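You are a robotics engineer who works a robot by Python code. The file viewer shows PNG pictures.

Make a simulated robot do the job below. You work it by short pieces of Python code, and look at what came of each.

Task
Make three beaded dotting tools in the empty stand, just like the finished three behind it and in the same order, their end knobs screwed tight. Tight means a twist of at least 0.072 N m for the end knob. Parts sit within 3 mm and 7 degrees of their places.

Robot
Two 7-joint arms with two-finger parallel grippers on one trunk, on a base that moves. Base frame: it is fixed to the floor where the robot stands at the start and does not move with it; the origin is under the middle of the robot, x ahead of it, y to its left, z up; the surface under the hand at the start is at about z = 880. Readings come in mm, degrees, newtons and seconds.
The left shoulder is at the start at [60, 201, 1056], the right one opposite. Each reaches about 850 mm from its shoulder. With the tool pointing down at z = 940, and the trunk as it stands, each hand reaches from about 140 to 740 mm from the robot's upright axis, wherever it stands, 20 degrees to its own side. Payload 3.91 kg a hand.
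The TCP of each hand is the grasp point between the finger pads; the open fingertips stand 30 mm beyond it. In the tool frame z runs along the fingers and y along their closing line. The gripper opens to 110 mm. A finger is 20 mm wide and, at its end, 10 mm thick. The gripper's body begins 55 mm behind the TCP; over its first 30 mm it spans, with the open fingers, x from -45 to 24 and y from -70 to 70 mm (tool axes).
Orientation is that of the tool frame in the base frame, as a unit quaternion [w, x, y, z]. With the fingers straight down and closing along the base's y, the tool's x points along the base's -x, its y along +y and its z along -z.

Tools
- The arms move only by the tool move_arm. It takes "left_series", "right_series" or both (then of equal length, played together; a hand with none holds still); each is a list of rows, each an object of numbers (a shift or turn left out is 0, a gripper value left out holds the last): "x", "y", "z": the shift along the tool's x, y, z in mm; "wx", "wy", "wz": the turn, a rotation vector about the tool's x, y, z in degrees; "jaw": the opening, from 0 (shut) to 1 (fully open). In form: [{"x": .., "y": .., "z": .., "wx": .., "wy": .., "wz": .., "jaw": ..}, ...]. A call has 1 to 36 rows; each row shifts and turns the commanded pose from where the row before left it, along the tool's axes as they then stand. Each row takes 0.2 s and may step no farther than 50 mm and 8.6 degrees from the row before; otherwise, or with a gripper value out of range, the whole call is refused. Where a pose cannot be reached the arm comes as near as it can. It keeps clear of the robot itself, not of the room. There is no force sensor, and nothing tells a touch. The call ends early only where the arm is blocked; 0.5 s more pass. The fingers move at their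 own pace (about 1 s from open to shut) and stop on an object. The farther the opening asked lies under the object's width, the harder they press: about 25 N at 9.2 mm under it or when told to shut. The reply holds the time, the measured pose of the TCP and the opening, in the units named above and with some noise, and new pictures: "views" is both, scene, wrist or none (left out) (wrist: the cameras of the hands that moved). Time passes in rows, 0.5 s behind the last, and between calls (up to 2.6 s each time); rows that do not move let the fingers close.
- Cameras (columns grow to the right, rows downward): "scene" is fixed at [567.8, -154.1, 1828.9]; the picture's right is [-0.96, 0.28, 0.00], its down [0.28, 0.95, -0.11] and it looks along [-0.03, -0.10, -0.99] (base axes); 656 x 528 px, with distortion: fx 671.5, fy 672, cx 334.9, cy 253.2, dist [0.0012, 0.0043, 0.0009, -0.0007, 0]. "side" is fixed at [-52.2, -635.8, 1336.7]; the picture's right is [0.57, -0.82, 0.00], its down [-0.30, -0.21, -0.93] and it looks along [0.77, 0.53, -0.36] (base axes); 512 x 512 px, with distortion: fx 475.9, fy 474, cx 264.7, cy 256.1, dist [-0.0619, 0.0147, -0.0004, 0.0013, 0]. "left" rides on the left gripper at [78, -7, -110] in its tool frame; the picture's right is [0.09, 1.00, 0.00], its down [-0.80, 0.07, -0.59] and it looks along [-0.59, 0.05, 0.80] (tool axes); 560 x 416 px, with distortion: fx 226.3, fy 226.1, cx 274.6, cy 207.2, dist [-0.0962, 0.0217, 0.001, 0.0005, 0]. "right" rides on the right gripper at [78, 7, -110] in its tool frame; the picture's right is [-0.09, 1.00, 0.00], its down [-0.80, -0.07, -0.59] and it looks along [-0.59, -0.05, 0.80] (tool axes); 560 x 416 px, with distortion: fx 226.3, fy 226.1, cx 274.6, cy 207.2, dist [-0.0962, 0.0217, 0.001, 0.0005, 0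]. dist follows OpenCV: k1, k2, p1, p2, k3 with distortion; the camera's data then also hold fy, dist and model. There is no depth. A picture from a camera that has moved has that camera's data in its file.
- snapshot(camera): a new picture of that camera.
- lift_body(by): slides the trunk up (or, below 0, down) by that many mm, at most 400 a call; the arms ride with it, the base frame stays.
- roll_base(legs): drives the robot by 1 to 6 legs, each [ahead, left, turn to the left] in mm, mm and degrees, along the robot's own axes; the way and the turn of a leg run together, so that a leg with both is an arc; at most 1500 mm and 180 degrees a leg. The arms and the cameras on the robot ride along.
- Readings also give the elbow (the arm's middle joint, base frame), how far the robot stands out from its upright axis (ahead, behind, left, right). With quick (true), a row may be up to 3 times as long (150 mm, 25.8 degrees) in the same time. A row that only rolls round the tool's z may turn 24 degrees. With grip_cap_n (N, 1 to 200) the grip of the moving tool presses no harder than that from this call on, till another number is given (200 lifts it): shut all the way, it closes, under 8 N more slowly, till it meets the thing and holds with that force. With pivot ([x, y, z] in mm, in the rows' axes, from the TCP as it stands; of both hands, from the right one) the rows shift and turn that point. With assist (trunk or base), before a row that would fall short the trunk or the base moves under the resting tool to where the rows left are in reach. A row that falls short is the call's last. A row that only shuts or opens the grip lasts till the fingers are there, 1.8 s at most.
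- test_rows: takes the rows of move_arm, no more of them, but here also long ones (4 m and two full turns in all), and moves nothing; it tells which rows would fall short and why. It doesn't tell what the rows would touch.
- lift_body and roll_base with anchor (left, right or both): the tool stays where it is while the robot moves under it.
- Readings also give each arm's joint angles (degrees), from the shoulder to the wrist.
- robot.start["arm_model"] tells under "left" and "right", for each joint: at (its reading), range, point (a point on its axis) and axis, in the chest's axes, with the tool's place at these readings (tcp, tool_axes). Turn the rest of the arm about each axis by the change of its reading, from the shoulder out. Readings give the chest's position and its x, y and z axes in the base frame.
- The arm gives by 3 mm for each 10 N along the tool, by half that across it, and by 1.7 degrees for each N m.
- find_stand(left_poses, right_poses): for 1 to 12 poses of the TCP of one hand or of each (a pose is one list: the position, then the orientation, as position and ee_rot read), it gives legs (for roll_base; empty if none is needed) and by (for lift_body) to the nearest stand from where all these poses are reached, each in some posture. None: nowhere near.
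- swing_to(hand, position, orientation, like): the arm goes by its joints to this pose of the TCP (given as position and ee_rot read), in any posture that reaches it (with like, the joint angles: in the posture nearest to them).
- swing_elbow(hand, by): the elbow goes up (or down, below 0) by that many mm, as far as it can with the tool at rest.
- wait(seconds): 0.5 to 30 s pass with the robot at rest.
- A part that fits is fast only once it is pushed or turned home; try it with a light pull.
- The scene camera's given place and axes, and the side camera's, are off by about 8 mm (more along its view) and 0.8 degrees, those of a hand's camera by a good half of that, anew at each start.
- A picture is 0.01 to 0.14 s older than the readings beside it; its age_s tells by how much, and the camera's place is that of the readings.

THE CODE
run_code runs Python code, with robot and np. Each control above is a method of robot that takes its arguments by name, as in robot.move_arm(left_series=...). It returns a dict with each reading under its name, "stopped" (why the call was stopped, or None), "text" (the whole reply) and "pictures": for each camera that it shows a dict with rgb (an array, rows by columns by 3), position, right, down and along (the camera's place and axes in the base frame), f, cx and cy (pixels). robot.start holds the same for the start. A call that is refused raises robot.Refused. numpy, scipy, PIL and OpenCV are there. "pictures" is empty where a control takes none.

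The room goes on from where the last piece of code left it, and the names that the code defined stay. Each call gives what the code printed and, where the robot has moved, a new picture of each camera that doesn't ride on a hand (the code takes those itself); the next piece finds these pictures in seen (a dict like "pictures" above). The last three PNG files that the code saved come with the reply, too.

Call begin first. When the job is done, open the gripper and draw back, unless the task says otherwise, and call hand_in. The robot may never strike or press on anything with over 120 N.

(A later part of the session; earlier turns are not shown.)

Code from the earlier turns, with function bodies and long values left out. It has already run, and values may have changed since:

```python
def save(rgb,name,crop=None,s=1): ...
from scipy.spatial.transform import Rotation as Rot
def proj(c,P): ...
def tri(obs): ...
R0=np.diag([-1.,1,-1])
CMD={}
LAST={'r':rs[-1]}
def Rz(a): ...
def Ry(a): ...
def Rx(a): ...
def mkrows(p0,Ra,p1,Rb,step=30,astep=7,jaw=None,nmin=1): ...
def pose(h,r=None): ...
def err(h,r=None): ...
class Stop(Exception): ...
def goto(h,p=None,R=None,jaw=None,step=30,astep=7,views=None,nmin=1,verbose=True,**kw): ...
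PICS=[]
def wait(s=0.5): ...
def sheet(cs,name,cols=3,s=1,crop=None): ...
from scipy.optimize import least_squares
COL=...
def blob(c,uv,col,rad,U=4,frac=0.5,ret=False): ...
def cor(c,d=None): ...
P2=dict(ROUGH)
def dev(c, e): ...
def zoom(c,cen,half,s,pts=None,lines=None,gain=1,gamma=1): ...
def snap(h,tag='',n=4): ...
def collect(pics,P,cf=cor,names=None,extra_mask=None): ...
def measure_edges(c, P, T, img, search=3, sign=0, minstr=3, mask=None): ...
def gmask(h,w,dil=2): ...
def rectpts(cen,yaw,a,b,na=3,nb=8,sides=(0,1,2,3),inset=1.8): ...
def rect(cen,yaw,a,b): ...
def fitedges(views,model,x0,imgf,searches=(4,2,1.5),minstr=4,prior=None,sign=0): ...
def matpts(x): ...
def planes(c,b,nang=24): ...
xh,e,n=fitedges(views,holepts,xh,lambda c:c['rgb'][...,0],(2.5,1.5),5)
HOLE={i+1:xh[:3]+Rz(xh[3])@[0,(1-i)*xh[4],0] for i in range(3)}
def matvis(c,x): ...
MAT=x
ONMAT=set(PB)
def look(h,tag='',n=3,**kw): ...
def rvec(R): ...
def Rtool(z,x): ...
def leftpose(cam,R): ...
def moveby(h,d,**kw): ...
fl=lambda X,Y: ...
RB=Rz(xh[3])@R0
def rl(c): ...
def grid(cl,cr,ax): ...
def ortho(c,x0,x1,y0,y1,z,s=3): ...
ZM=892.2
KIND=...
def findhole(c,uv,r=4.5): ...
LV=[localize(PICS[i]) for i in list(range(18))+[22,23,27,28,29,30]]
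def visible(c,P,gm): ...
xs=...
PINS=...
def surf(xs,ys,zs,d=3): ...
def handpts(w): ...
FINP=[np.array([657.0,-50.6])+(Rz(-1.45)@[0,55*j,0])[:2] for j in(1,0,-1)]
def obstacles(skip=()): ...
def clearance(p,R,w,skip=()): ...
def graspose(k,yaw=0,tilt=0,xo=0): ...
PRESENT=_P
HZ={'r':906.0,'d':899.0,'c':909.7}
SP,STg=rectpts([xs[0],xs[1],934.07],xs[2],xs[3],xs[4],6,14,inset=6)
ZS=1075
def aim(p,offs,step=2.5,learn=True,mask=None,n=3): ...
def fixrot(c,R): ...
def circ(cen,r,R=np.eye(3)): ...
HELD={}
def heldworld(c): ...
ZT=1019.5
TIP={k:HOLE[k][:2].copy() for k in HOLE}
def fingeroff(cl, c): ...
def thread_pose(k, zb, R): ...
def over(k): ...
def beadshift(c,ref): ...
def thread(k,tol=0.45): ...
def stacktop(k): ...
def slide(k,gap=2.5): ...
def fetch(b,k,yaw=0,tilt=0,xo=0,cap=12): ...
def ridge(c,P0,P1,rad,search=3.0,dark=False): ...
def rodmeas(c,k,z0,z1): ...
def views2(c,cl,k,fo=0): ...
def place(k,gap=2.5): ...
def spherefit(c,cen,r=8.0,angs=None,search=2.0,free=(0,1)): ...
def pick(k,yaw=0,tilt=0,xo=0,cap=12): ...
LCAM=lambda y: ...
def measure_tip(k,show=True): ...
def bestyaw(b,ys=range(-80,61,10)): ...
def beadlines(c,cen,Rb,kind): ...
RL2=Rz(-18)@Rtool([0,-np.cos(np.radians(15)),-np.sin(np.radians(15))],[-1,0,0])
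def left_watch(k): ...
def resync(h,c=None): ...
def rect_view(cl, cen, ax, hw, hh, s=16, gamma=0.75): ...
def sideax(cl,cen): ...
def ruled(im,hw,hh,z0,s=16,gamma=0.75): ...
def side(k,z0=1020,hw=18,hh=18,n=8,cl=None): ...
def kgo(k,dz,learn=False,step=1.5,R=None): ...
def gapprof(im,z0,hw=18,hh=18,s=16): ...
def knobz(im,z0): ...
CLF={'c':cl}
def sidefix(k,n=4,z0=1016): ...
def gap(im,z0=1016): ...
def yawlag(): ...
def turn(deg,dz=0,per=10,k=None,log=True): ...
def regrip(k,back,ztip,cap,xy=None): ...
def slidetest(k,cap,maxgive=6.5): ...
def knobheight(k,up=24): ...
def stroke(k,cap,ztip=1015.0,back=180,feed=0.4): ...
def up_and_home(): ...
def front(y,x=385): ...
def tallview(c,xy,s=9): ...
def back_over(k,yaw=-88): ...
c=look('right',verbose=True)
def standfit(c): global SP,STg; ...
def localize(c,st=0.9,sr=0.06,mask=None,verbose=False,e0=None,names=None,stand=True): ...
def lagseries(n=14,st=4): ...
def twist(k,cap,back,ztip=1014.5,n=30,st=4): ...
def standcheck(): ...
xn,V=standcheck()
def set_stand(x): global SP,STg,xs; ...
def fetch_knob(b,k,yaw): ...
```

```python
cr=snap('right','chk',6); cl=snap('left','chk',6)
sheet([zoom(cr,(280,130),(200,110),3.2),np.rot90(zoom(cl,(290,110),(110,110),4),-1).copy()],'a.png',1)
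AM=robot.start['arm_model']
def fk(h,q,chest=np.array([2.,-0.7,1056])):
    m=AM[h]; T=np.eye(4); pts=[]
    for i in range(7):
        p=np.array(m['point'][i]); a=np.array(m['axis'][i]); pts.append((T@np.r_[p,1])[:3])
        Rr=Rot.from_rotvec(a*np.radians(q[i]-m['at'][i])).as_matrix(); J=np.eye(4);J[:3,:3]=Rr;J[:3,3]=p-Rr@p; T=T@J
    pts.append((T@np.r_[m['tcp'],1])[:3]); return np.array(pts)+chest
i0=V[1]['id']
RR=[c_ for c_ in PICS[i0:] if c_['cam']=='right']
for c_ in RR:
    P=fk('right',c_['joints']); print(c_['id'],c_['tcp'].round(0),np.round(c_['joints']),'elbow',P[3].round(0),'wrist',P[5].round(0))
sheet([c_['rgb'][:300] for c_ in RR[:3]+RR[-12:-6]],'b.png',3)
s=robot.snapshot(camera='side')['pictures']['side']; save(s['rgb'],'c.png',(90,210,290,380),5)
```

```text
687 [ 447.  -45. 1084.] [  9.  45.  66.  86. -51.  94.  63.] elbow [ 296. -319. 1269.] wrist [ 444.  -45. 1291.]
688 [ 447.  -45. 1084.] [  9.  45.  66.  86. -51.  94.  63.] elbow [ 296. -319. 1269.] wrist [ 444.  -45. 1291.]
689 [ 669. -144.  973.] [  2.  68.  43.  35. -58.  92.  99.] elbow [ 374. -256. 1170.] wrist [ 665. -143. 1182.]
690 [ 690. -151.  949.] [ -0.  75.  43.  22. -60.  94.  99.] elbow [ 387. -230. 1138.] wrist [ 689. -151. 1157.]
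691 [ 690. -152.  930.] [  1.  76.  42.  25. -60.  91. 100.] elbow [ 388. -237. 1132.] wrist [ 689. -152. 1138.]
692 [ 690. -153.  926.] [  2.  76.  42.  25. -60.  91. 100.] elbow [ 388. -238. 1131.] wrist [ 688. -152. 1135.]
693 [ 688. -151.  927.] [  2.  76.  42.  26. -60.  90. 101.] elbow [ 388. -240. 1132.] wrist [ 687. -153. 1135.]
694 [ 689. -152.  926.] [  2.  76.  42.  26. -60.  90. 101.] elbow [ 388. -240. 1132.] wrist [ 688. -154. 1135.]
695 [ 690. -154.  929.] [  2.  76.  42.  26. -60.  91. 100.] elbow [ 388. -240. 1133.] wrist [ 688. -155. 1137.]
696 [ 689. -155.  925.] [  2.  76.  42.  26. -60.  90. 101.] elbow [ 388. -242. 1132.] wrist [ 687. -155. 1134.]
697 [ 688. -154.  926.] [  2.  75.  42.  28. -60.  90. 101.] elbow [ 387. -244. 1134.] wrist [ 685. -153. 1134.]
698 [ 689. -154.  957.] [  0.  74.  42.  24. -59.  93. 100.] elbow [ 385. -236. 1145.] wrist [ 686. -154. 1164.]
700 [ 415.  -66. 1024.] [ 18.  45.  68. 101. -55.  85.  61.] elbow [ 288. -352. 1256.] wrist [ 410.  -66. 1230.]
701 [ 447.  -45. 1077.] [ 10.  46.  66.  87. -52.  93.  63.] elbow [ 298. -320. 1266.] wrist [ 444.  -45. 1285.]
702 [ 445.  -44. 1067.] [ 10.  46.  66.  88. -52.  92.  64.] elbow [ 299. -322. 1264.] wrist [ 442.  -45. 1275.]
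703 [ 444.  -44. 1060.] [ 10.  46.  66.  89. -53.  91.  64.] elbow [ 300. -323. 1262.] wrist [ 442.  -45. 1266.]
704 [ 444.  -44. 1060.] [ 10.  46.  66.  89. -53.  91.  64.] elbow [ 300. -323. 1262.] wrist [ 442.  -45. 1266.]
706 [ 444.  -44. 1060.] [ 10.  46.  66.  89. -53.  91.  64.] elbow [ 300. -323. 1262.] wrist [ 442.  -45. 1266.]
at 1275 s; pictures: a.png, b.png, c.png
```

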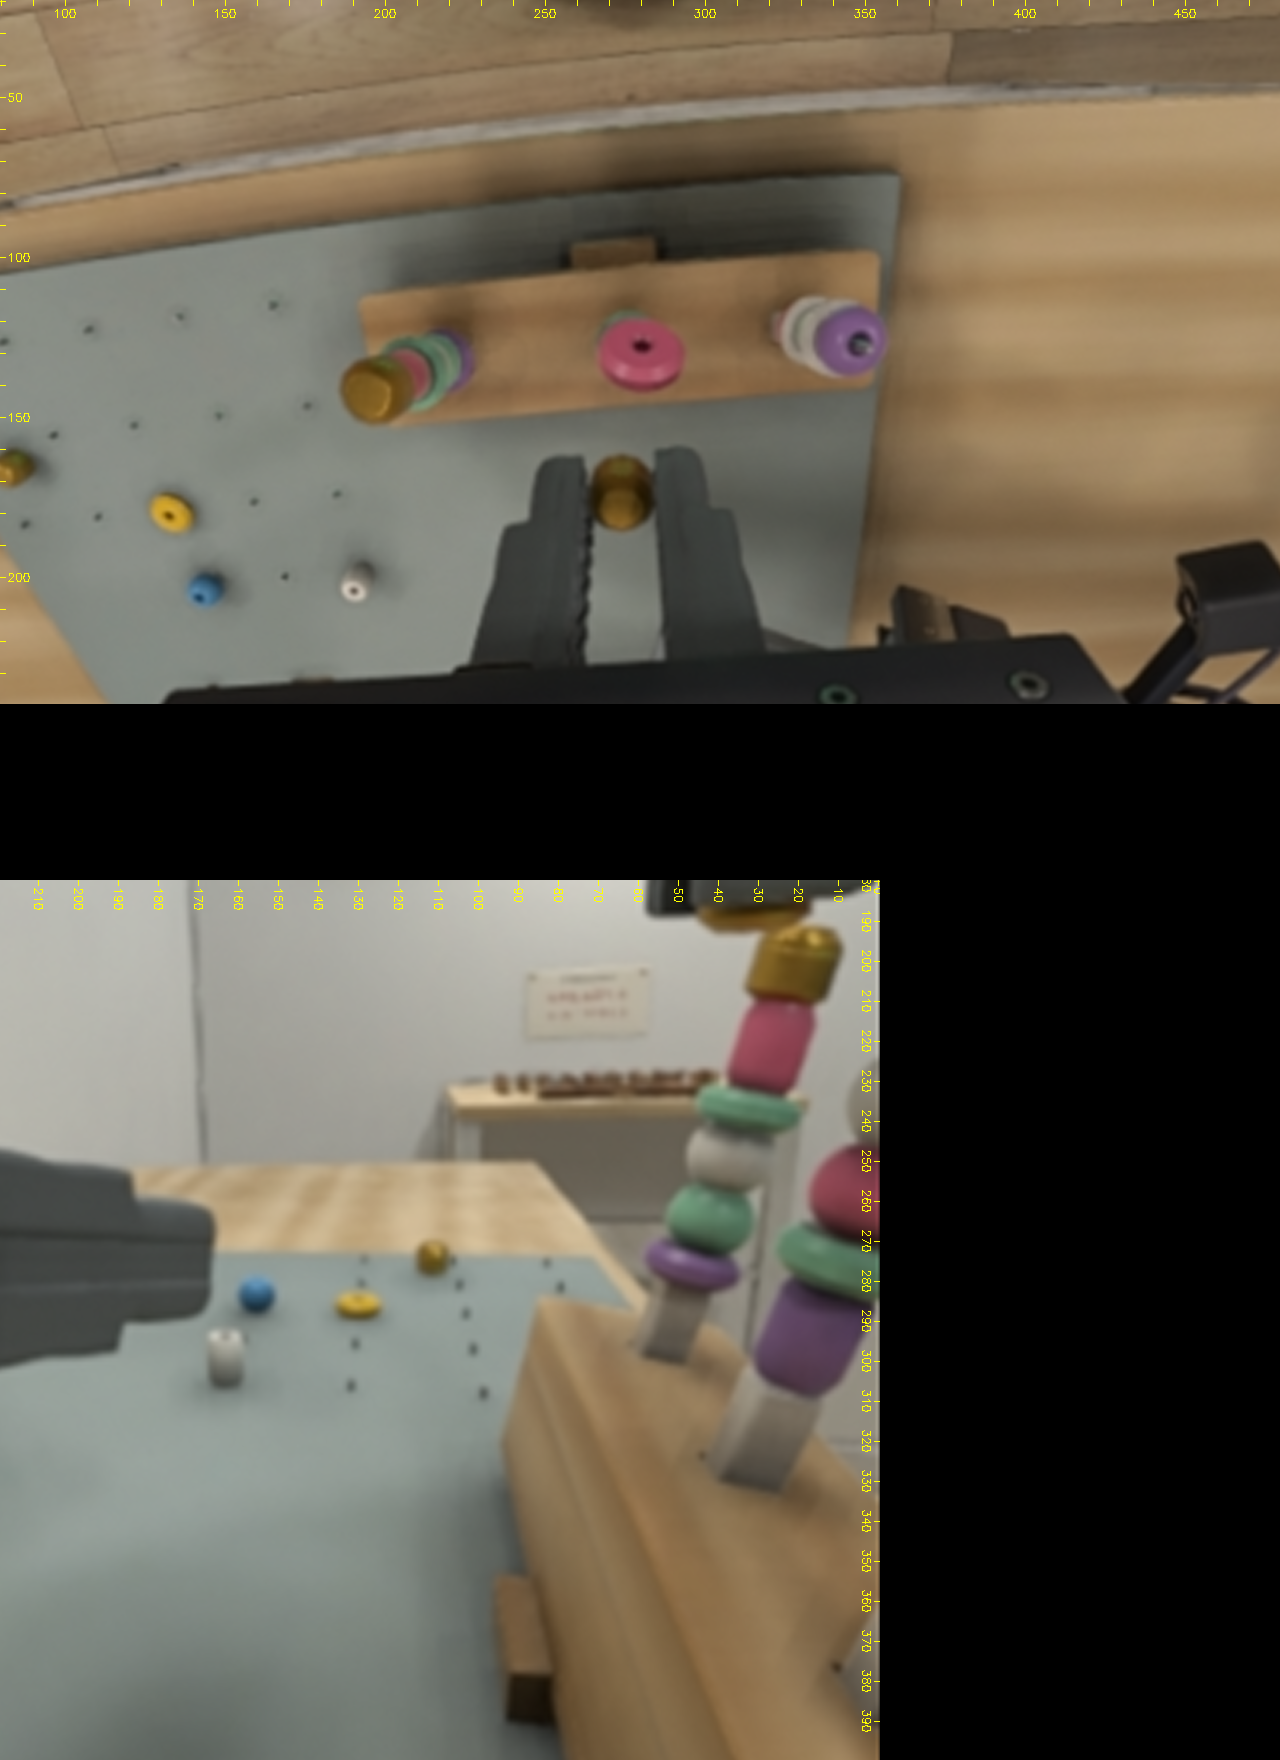

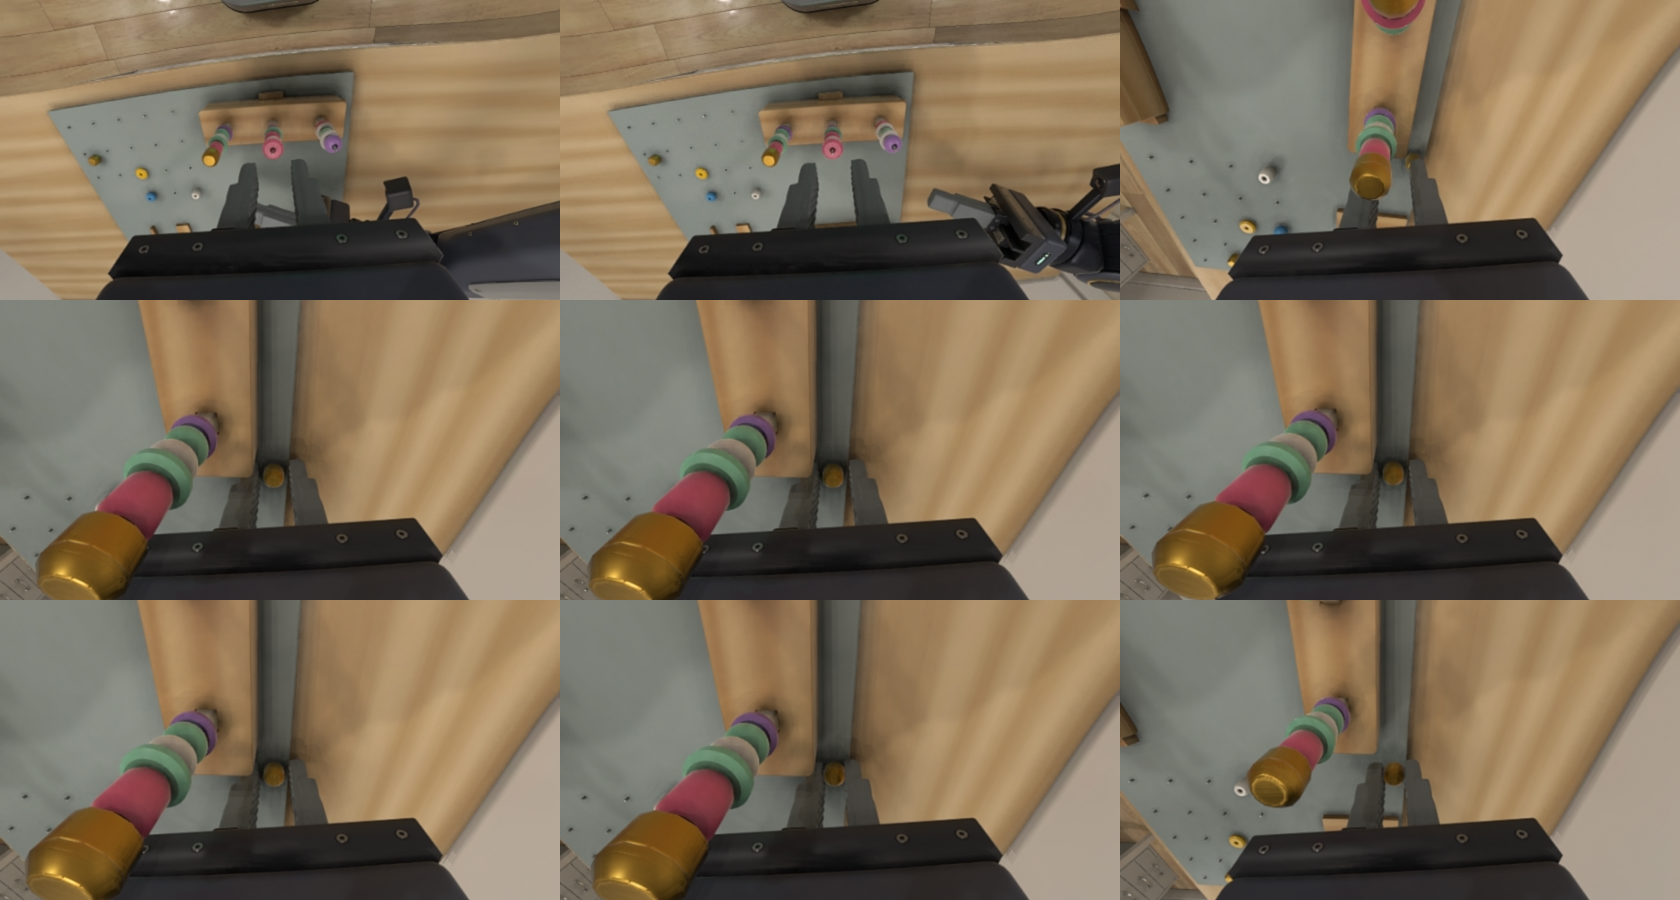

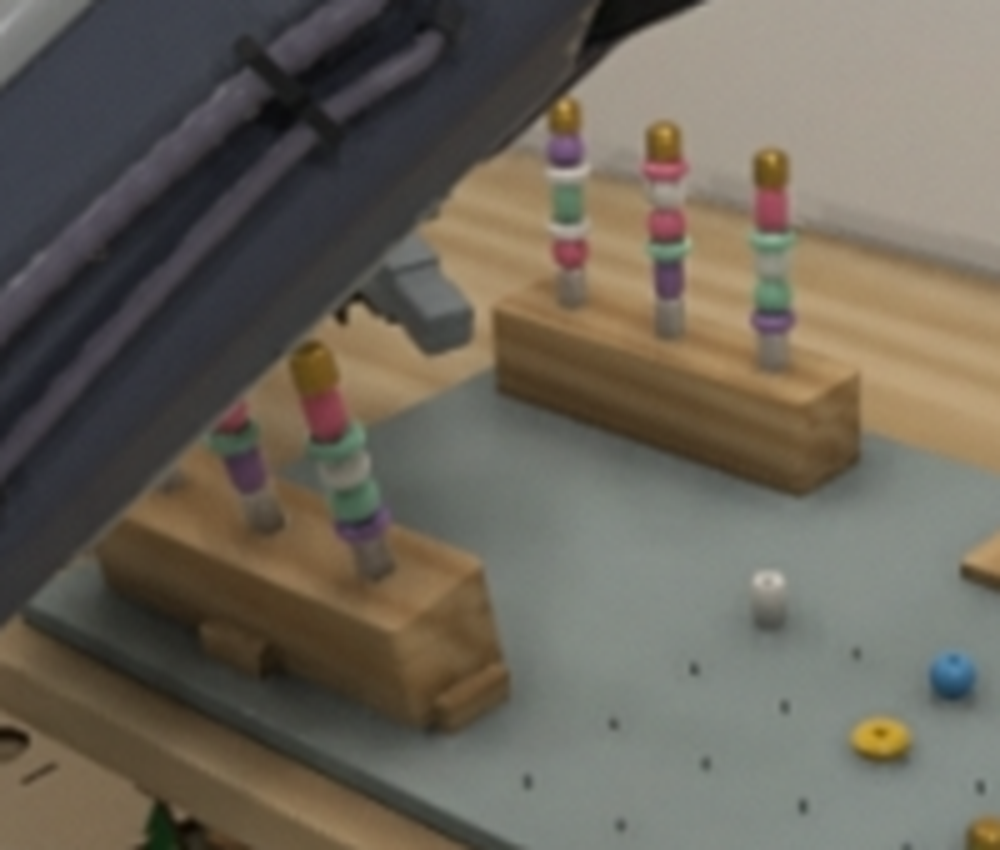

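```python
def goto(h,p=None,R=None,jaw=None,step=30,astep=7,views=None,nmin=1,verbose=True,maxerr=4.0,**kw):
    p0,Ra=CMD[h]; p=p0.copy() if p is None else np.array(p,float); R=Ra if R is None else R
    e0=err(h)
    if np.linalg.norm(p-p0)>15 and np.linalg.norm(e0[0])>7: raise Stop('tracked pose is stale %s'%e0[0])
    rows=mkrows(p0,Ra,p,R,step,astep,jaw,nmin)
    if np.linalg.norm(p-p0)>15 or len(rows)>6:
        t=robot.test_rows(**{h+'_series':mkrows(p0,Ra,p,R,60,20)})['text']
        if 'every row is in reach' not in t: raise Stop(t)
    for i in range(0,len(rows),36):
        a={h+'_series':rows[i:i+36]}; a.update(kw)
        r=robot.move_arm(**a); LAST['r']=r
        if r['stopped'] or 'short' in r['text']:
            print(r['text']); resync(h); raise Stop(r['stopped'] or 'short')
    CMD[h]=[p,R]; e=err(h)
    if np.linalg.norm(e[0]-e0[0])>maxerr+0.008*np.linalg.norm(p-p0) or np.linalg.norm(e[1]-e0[1])>1.5:
        print(r['text'],e); resync(h); raise Stop('did not arrive')
    if verbose: print(h,'at',pose(h)[0],'err',e[0],e[1],'w',r[h+'_width'])
    return r
resync('right'); resync('left')
moveby('right',[0,0,30],step=10)
MV=[]
for p in([470,-100,1090],[520,-150,1090],[520,-40,1090]):
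    goto('right',p,RB); wait(); MV.append(snap('right','map',6))
def regfit(MV):
    E=[]
    for s in MV:
        e=np.array([4.8,-0.5,0,0,0,0.])
        for i in range(2): c=localize(s,st=8,sr=0.5,e0=e,stand=False); e=c['dev']
        print(c['nlm'],'%.2f'%c['res'],e,c['sd']); E.append((s['tcp'],e))
    return E
E=regfit(MV)
```

```text
right at [ 469.4 -100.  1087.9] err [-0.6  0.  -2.1] [-0.23 -0.23  0.08] w 14.4
right at [ 518.2 -150.1 1089.8] err [-1.8 -0.1 -0.2] [-0.23 -0.11  0.08] w 14.4
right at [ 520.2  -39.  1089.2] err [ 0.2  1.  -0.8] [-0.   -0.11  0.08] w 14.4
(2, 0, 45) 0.09 [ 4.77 -1.23 -1.   -0.05  0.08 -0.  ] [0.93 0.68 0.35 0.13 0.2  0.14]
(3, 0, 68) 0.13 [ 3.53 -0.99  0.15  0.03  0.03  0.02] [0.58 0.42 0.22 0.09 0.14 0.09]
(3, 0, 85) 0.16 [ 3.73 -0.75 -0.58 -0.03 -0.11  0.02] [0.56 0.47 0.38 0.1  0.12 0.07]
at 1280 s; pictures: scene, side
```

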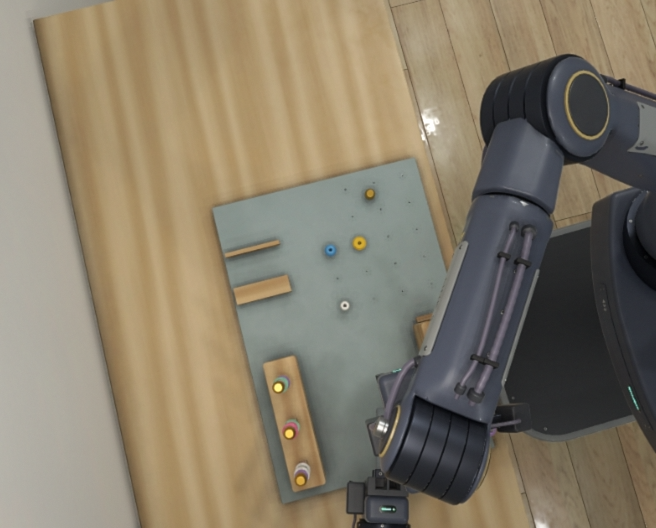

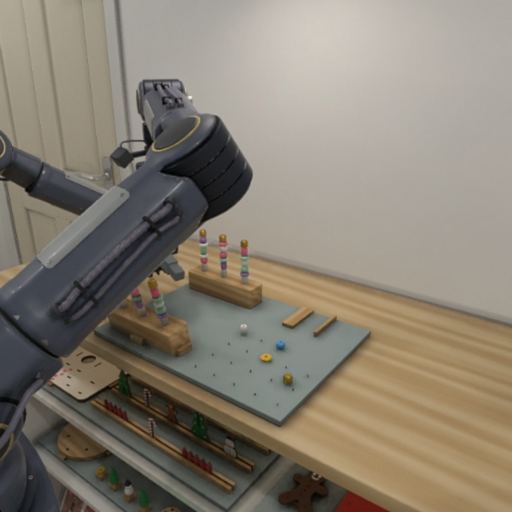

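```python
SH=np.array([-3.9,0.9,0])
# blocks, from the early (unshifted) views
HOLEFREE={1,2,3}
ims=[]
for i in(13,27,28,30,2,17):
    c=[v for v in LV if v['id']==i][0]
    L=[proj(c,rect(np.r_[np.array([447.0,-45.1])+(Rz(-1.45)@[s*26.5,0,0])[:2],902],-1.45,8,30)) for s in(1,-1)]
    ims.append(zoom(c,proj(c,[447,-45,915]),(55,65),4,lines=L,gamma=0.7))
sheet(ims[1:],'a.png',3)
for k in P2: P2[k]=np.array(P2[k],float)+SH
MAT[:3]+=SH; PINS=[p+SH[:2] for p in PINS]; FINP=[p+SH[:2] for p in FINP]
for k in HOLE: HOLE[k]=HOLE[k]+SH; TIP[k]=TIP[k]+SH[:2]
xs[:2]+=SH[:2]; SP,STg=rectpts([xs[0],xs[1],934.07],xs[2],xs[3],xs[4],6,14,inset=6)
_obst=obstacles
def obstacles(skip=()):
    return [(n,t,(np.array(c)+SH[:2] if t=='b' else c),s,z) for n,t,c,s,z in _obst(skip)]
goto('right',[500,-220,1090],RB)
RE=Rz(90)@Ry(-50)@R0
goto('right',[470,-220,1070],RE); print(LAST['r']['right_elbow'],LAST['r']['right_joint angles'])
goto('right',[478,-195,1005],RE,step=12); wait(); print(LAST['r']['right_elbow'])
ce=look('right',n=8,stand=False,verbose=True)
sheet([zoom(ce,proj(ce,[445,-110,930]),(70,60),8,gamma=0.7)[::-1,::-1].copy()],'b.png')
```

```text
right at [ 498.2 -221.8 1090.3] err [-1.8 -1.8  0.3] [-0.11  0.    0.08] w 14.4
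right at [ 469.4 -220.8 1068.6] err [-0.6 -0.8 -1.4] [-0.17 -0.11 -0.14] w 14.4
[212.4, -502.3, 1065.2] [61.1, 70.4, 106.2, 88.5, -45.6, 88.2, -53.9]
right at [ 477.9 -195.3 1003. ] err [-0.1 -0.3 -2. ] [-0.17 -0.11 -0.14] w 14.4
[222.4, -500.8, 1031.9]
loc (0, 0, 40) res 0.14 dev [ 0.34 -0.19  0.04 -0.04 -0.01  0.02] sd [0.31 0.8  0.29]
at 1288 s; pictures: scene, side, a.png, b.png
```

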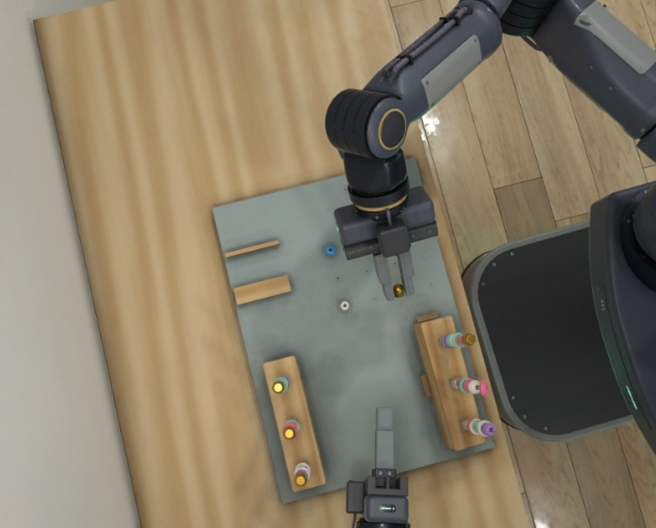

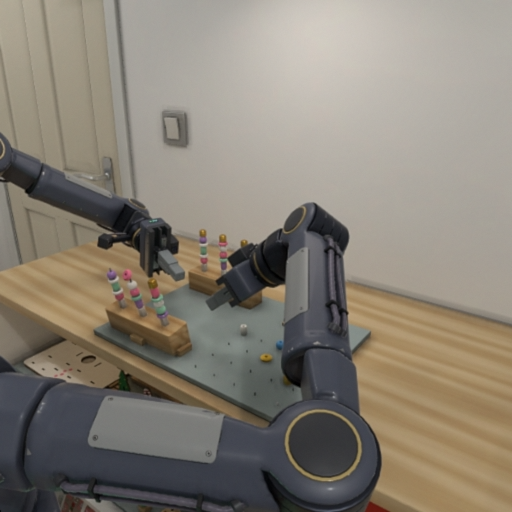

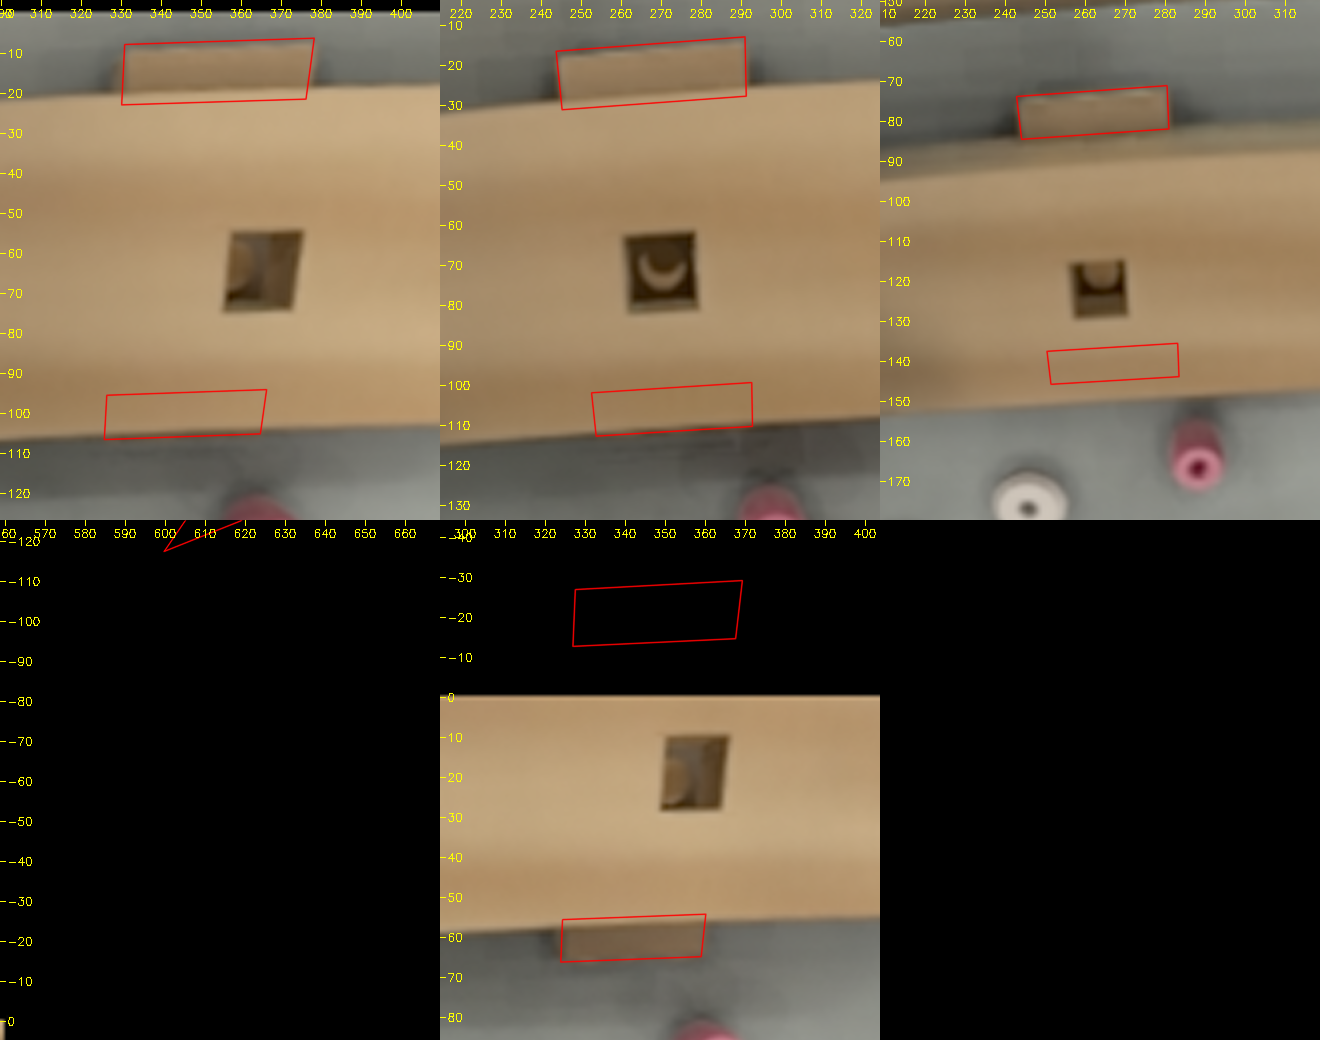

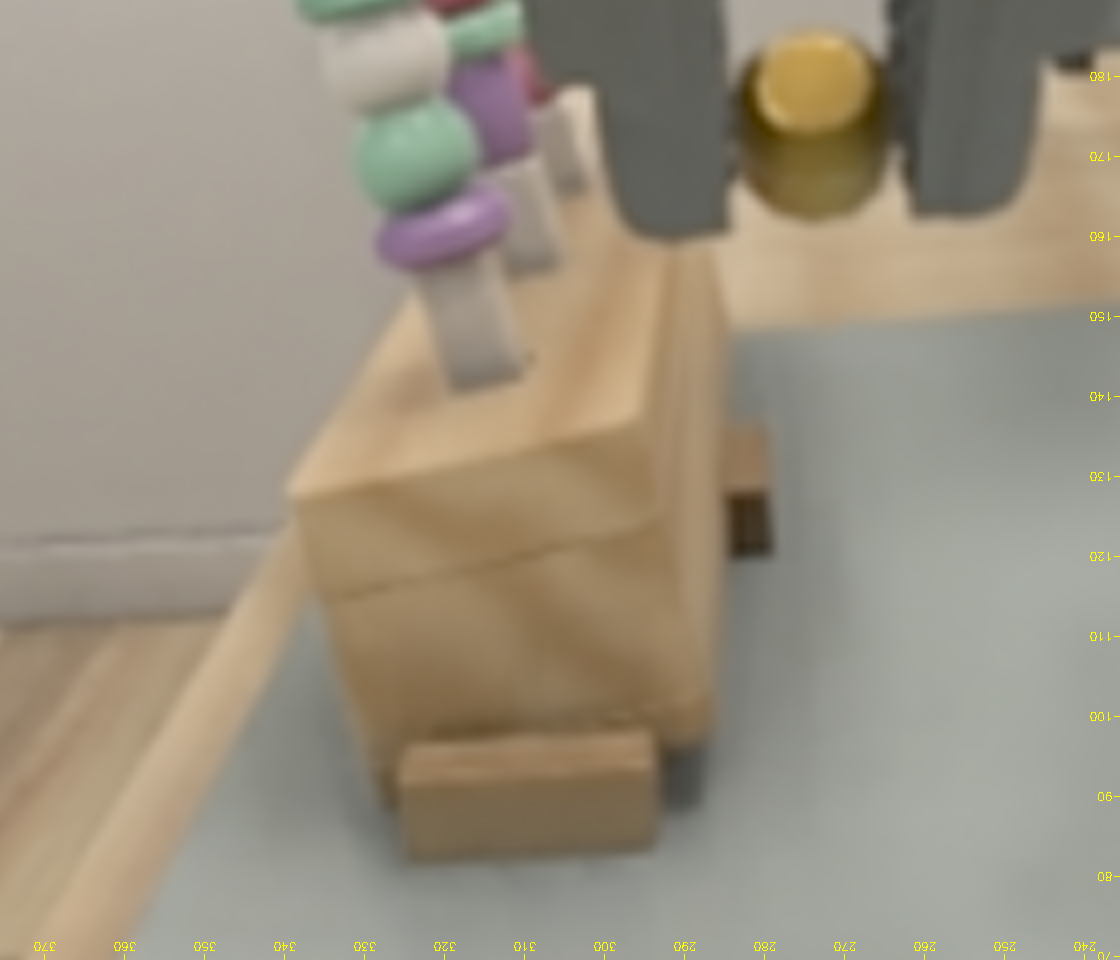

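```python
resync('left')
RL3=Rz(-38)@Rtool([0,-np.cos(np.radians(15)),-np.sin(np.radians(15))],[-1,0,0])
pl=leftpose([510,95,1025],RL3); print(pl)
goto('left',pl,RL3,step=10); wait()
cl=look('left',n=8,st=1.0,sr=0.1,verbose=True)
sheet([np.rot90(zoom(cl,proj(cl,[422,-44,985]),(85,60),7,gamma=0.8),-1).copy()],'a.png')
sheet([zoom(ce,proj(ce,[420,-50,1000]),(40,40),10,gamma=0.7)[::-1,::-1].copy()],'b.png')
s=robot.snapshot(camera='side')['pictures']['side']; sc_=robot.snapshot(camera='scene')['pictures']['scene']
sheet([zoom(s,(135,295),40,8),zoom(sc_,(462,385),(45,60),6)],'c.png',2)
```

```text
[506.92 -41.37 989.55]
left at [508.5 -41.2 989.1] err [ 1.58  0.17 -0.45] [-0.12 -0.2  -0.06] w 0.0
loc (0, 0, 11) res 0.11 dev [-0.06  0.1  -0.3   0.02 -0.   -0.01] sd [0.69 0.98 0.72]
at 1289 s; pictures: scene, side, a.png, b.png, c.png
```

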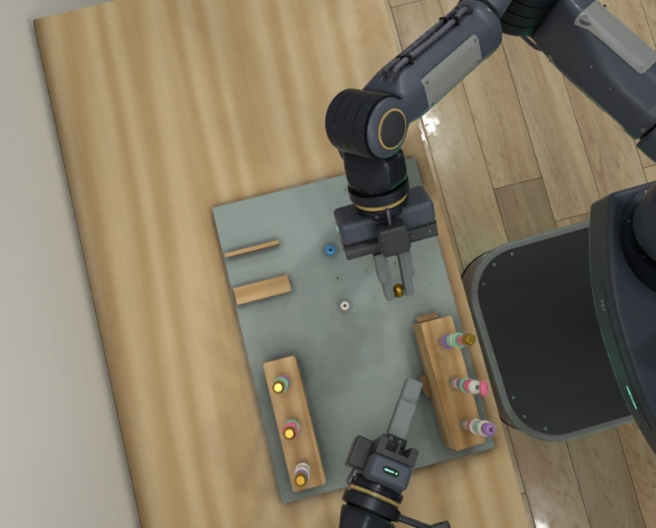

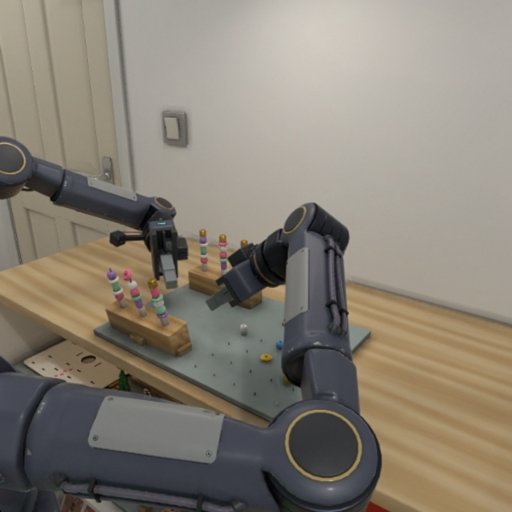

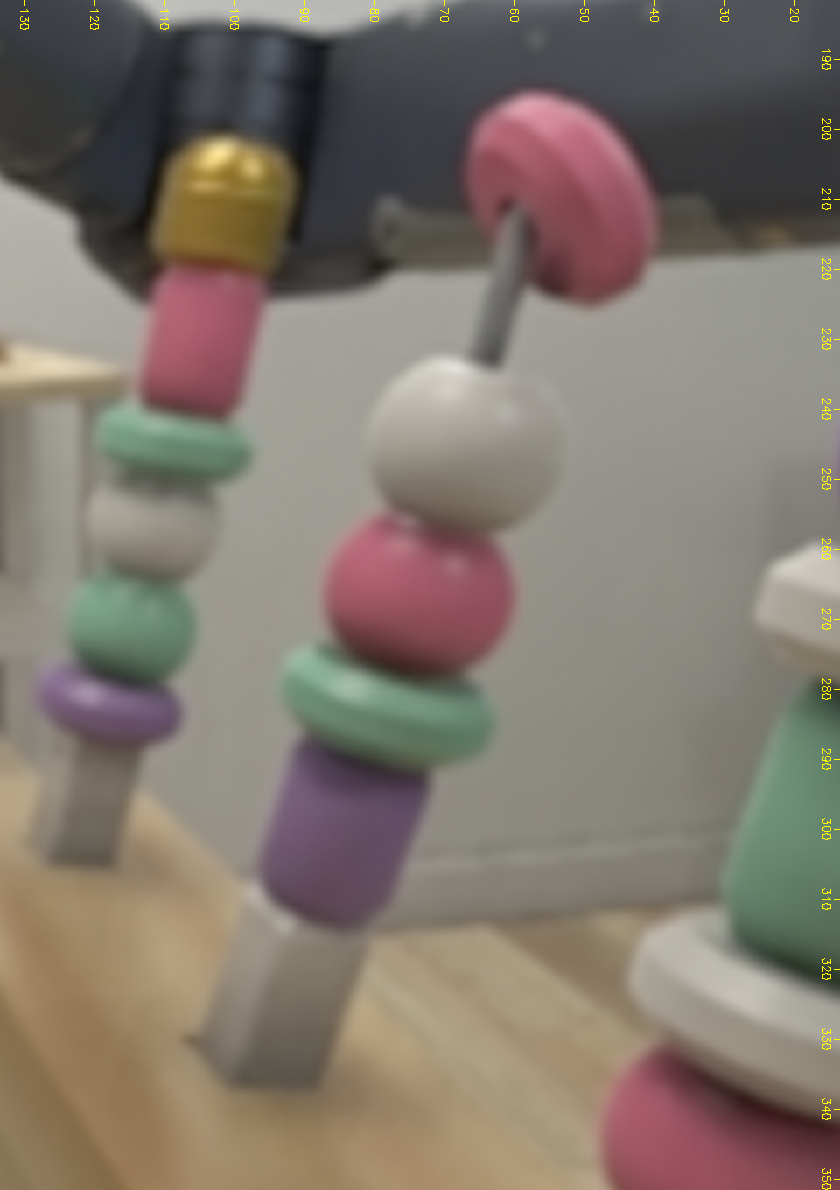

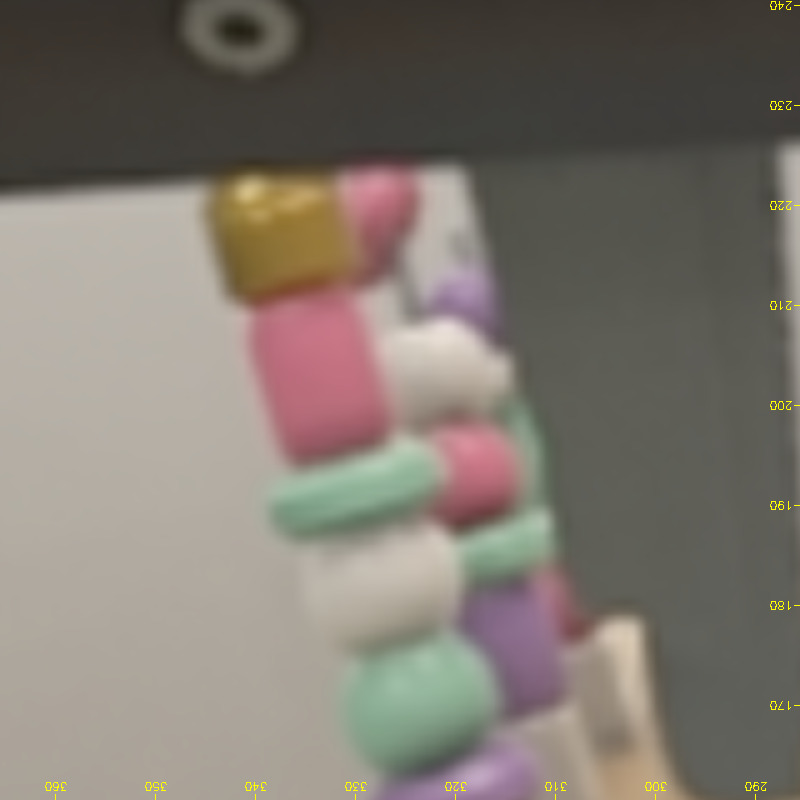

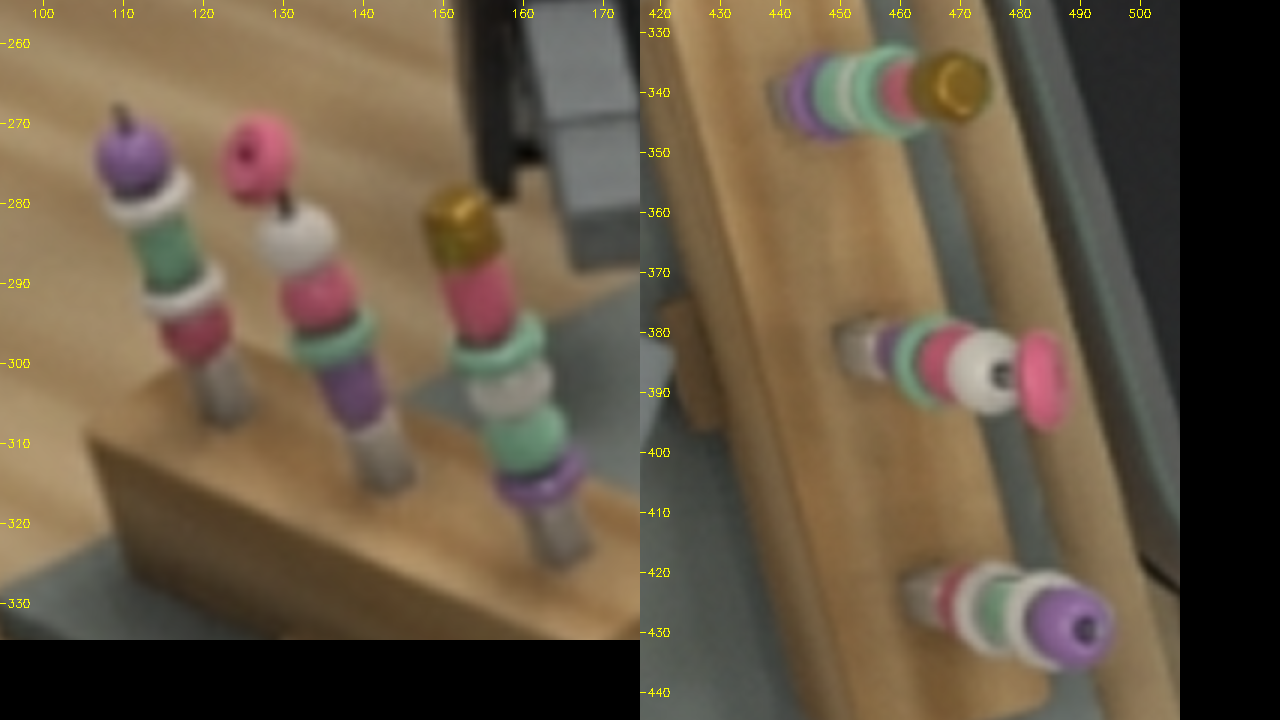

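```python
goto('right',[520,-230,1060],RE,step=15); goto('right',[560,-225,1060],R0,astep=6)
P2['knobC']=np.array([570.,-218,900]); p,R=graspose('knobC',0); print(clearance(p,R,23,['knobC']))
Rk=HELD['R'].T; pk=np.array([570,-218,ZM+0.3+7.5+0.3])-Rk@HELD['t']
goto('right',pk+[0,0,25],Rk,step=15); c=look('right',stand=False,verbose=True); resync('right',c); goto('right',None,Rk,verbose=False)
offs=[np.zeros(3)]
for dz in(10,4,1.5,0.2):
    c=aim(pk+[0,0,dz],offs,2); print(dz,c['tcp']-pk)
goto('right',jaw=24/110,verbose=False); wait(0.5)
moveby('right',[0,0,25],step=5); c=look('right',n=6,verbose=True)
PRESENT.add('knobC')
sheet([zoom(c,proj(c,P2['knobC']),22,10,lines=beadlines(c,np.r_[P2['knobC'][:2],900],np.eye(3),'k'),gamma=0.7)],'a.png')
goto('right',[560,-225,1060],RB)
cl=look('left',n=4,st=1.0,sr=0.1); sheet([np.rot90(zoom(cl,proj(cl,[412,-44,1010]),(35,35),7,gamma=0.8),-1).copy()],'b.png')
```

```text
right at [ 517.5 -231.  1059.4] err [-2.5 -1.  -0.6] [-0.13 -0.08 -0.22] w 14.4
right at [ 559.3 -224.3 1060.8] err [-0.7  0.7  0.8] [-0.34 -0.23  0.34] w 14.4
[(15.3, 'wcyl'), (52.3, 'fin')]
right at [ 570.6 -217.7  950.8] err [ 0.13  0.37 -0.34] [-0.4  -0.06 -0.11] w 14.4
loc (3, 0, 23) res 0.15 dev [ 0.84 -0.52  0.22  0.02 -0.   -0.01] sd [0.09 0.11 0.17]
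10 [ 1.14 -0.18 10.86]
4 [ 0.5  -0.48  5.17]
1.5 [0.49 0.31 1.77]
0.2 [ 0.54 -0.04  0.8 ]
loc (3, 0, 24) res 0.23 dev [ 0.57 -0.63  0.59 -0.02  0.01  0.  ] sd [0.09 0.11 0.17]
right at [ 559.2 -225.8 1060.6] err [-0.8 -0.8  0.6] [ 0.46 -0.23  0.42] w 24.6
at 1309 s; pictures: scene, side, a.png, b.png
```

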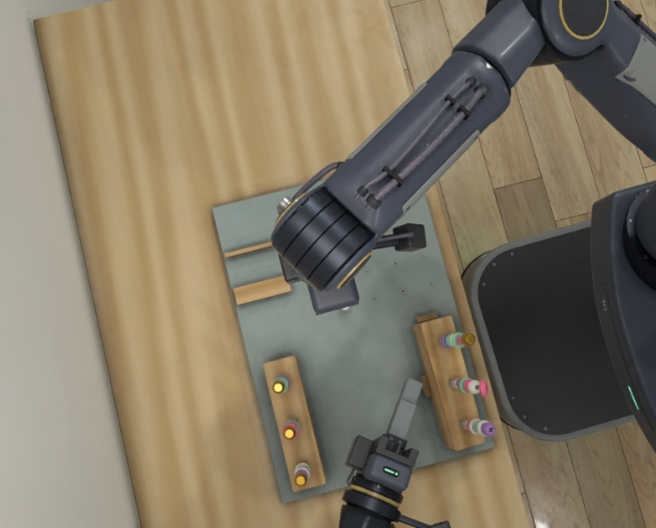

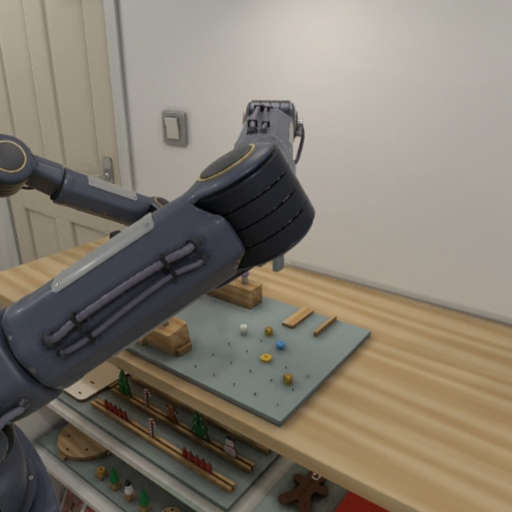

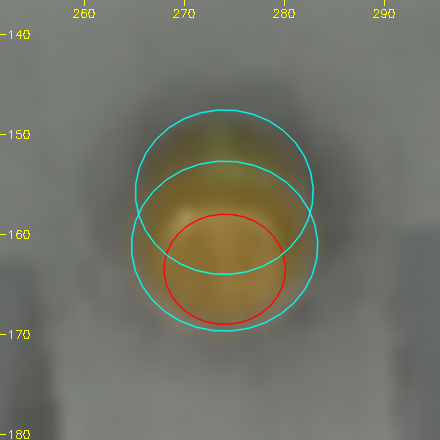

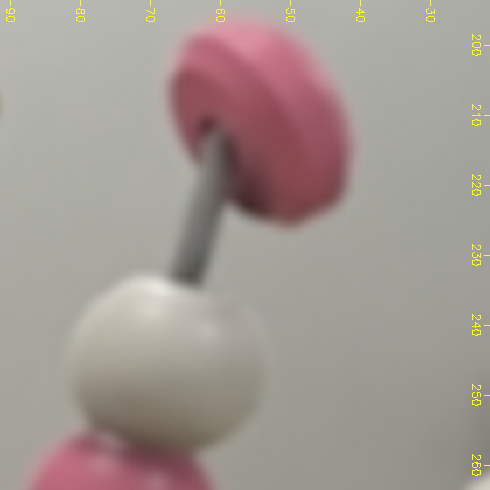

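```python
DV=[]
goto('right',[480,-150,1100],RB,jaw=40/110)
for p,R in[([440,-80,1095],R0),([410,-44,1092],R0),([375,-44,1085],Ry(-30)@R0),([352,-44,1068],Ry(-50)@R0)]:
    goto('right',p,R,step=20); wait(); DV.append(look('right',n=8,stand=False,verbose=True))
print(LAST['r']['right_elbow'],LAST['r']['right_joint angles'])
cl=look('left',n=8,st=1.0,sr=0.1)
D0=np.array([411,-43,1024.])
sheet([zoom(c,proj(c,D0),25,8,gamma=0.8,pts=[proj(c,D0)]) for c in DV+[cl]],'a.png',3)
```

```text
right at [ 479.  -151.9 1100.2] err [-1.  -1.9  0.2] [ 0.34 -0.35  0.19] w 40.4
right at [ 440.   -81.5 1095.7] err [ 0.  -1.5  0.7] [ 0.23 -0.23  0.  ] w 40.4
loc (2, 0, 39) res 0.09 dev [0.09 0.74 0.25 0.01 0.   0.  ] sd [0.34 0.33 0.31]
right at [ 408.5  -45.8 1092.6] err [-1.5 -1.8  0.6] [ 0.23 -0.23  0.  ] w 40.4
loc (2, 0, 37) res 0.11 dev [ 0.01  0.31  0.78 -0.02  0.01  0.01] sd [0.37 0.33 0.33]
right at [ 373.8  -45.  1084.4] err [-1.2 -1.  -0.6] [ 0.44 -0.38  0.12] w 40.4
loc (2, 0, 53) res 0.15 dev [ 1.03 -1.25  0.05 -0.04 -0.01  0.01] sd [0.44 0.39 0.33]
right at [ 350.8  -45.5 1067.7] err [-1.2 -1.5 -0.3] [ 0.26 -0.31 -0.01] w 40.4
loc (2, 0, 47) res 0.15 dev [-0.51 -0.81 -0.43  0.01  0.   -0.02] sd [0.48 0.37 0.29]
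[179.1, -319.6, 1348.6] [5.4, 20.9, 70.1, 135.1, -86.1, 70.7, 111.4]
at 1318 s; pictures: scene, side, a.png
```

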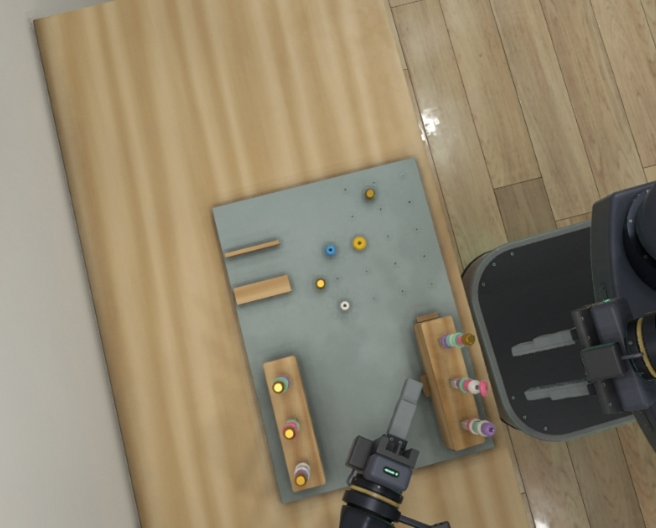

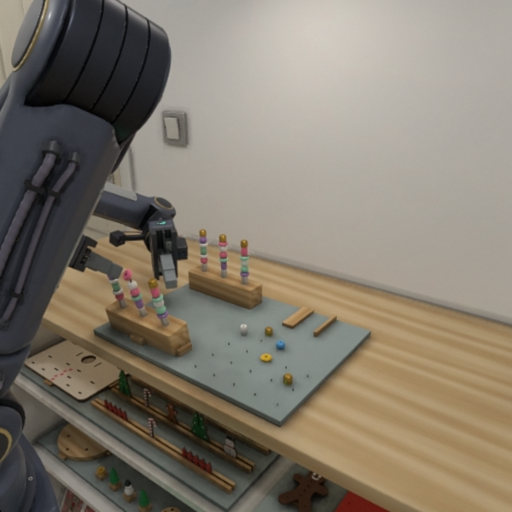

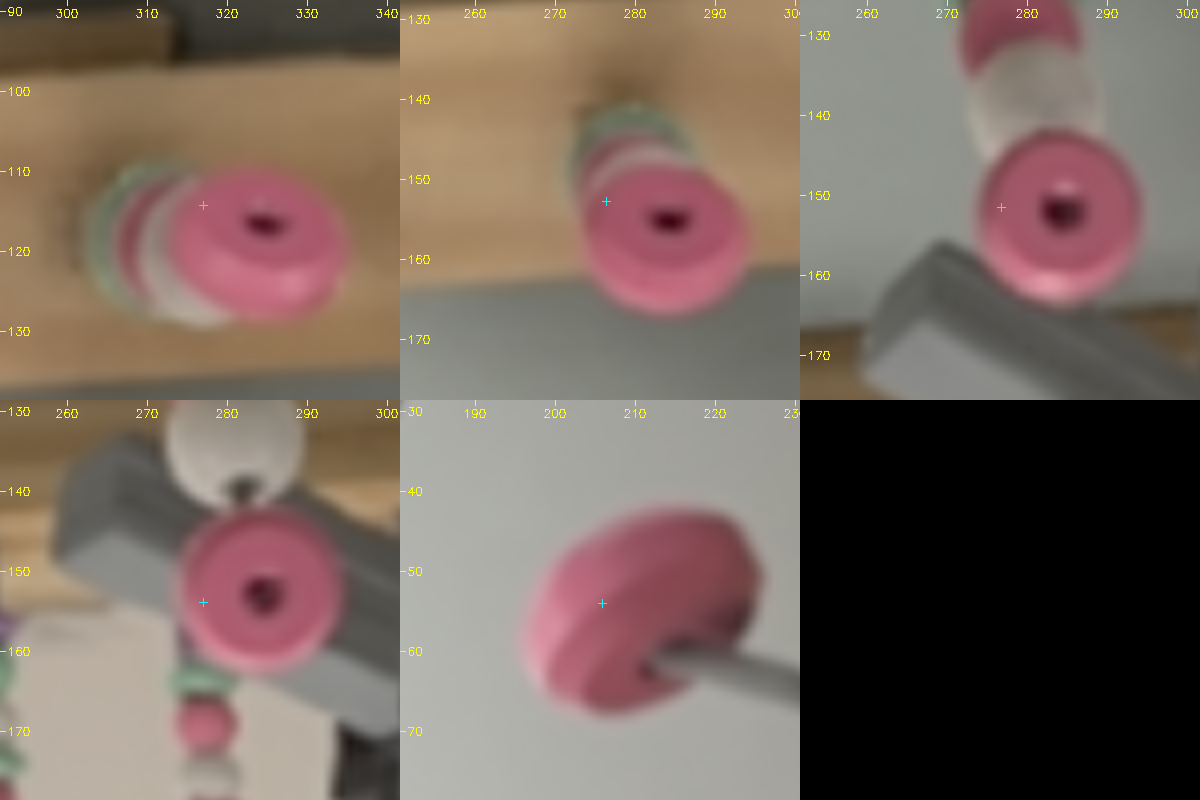

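```python
HU=[(324.7,116.6),(284.3,155.2),(284.6,152.1),(284.6,152.9)]
top=tri(list(zip(DV,HU))); print('top hole',top,[np.round(proj(c,top)-u,2) for c,u in zip(DV,HU)])
BL=[]
for c,u in zip(DV+[cl],[(324,119),(284,157),(284,152.7),(284.3,152.3),(211,55)]):
    b=blob(c,u,'p',17 if c['cam']=='right' else 22,frac=0.55); print(None if b is None else (b['uv'],round(b['sol'],3)))
    if b is not None: BL.append((c,planes(c,b)))
def axis(a,b): return Rx(b)@Ry(-a)@[0,0,1.]
def sup(N,n,R=9.65,H=3.75,p=3.0):
    q=p/(p-1); d=N@n; return ((R*np.sqrt(1-d*d))**q+(H*abs(d))**q)**(1/q)
def f(x):
    n=axis(x[3],x[4]); r=[(N@(x[:3]-c['position'])+sup(N,n)+x[5])/(0.3 if c['cam']=='right' else 0.8) for c,N in BL]
    r+=[(proj(c,x[:3]+n*3.2)-u)/0.3 for c,u in zip(DV,HU)]
    return np.concatenate(r)
s=least_squares(f,[*top+[3,0,-1.5],60,0,0],loss='cauchy'); DC=s.x[:3]; DN=axis(*s.x[3:5]); print(s.x,DN,np.median(abs(s.fun)))
RD=Rtool(DN,[1,0,1])
def disclines(c,cen=None,R=None):
    cen=DC if cen is None else cen; R=RD if R is None else R
    return [(proj(c,circ(cen,9.5,R)),(0,255,255)),(proj(c,circ(cen+R[:,2]*3.5,2.3,R)),(255,255,0)),(proj(c,circ(cen-R[:,2]*3.5,2.3,R)),(0,0,255))]
sheet([zoom(c,proj(c,DC),22,9,gamma=0.8,lines=disclines(c)) for c in DV+[cl]],'a.png',3)
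```

```text
top hole [ 414.09  -36.09 1022.96] [array([0.26, 0.48]), array([ 0.07, -0.38]), array([-0.12, -0.2 ]), array([-0.2 ,  0.18])]
(array([324.07, 119.02]), np.float64(1.009))
(array([283.68, 157.14]), np.float64(1.011))
(array([283.87, 152.61]), np.float64(1.008))
(array([284.22, 151.94]), np.float64(1.009))
(array([210.77,  54.64]), np.float64(0.952))
[ 416.47  -36.56 1021.43   61.11  -17.93   -0.51] [-0.88  0.15  0.46] 0.6910808987163979
at 1318 s; pictures: a.png
```

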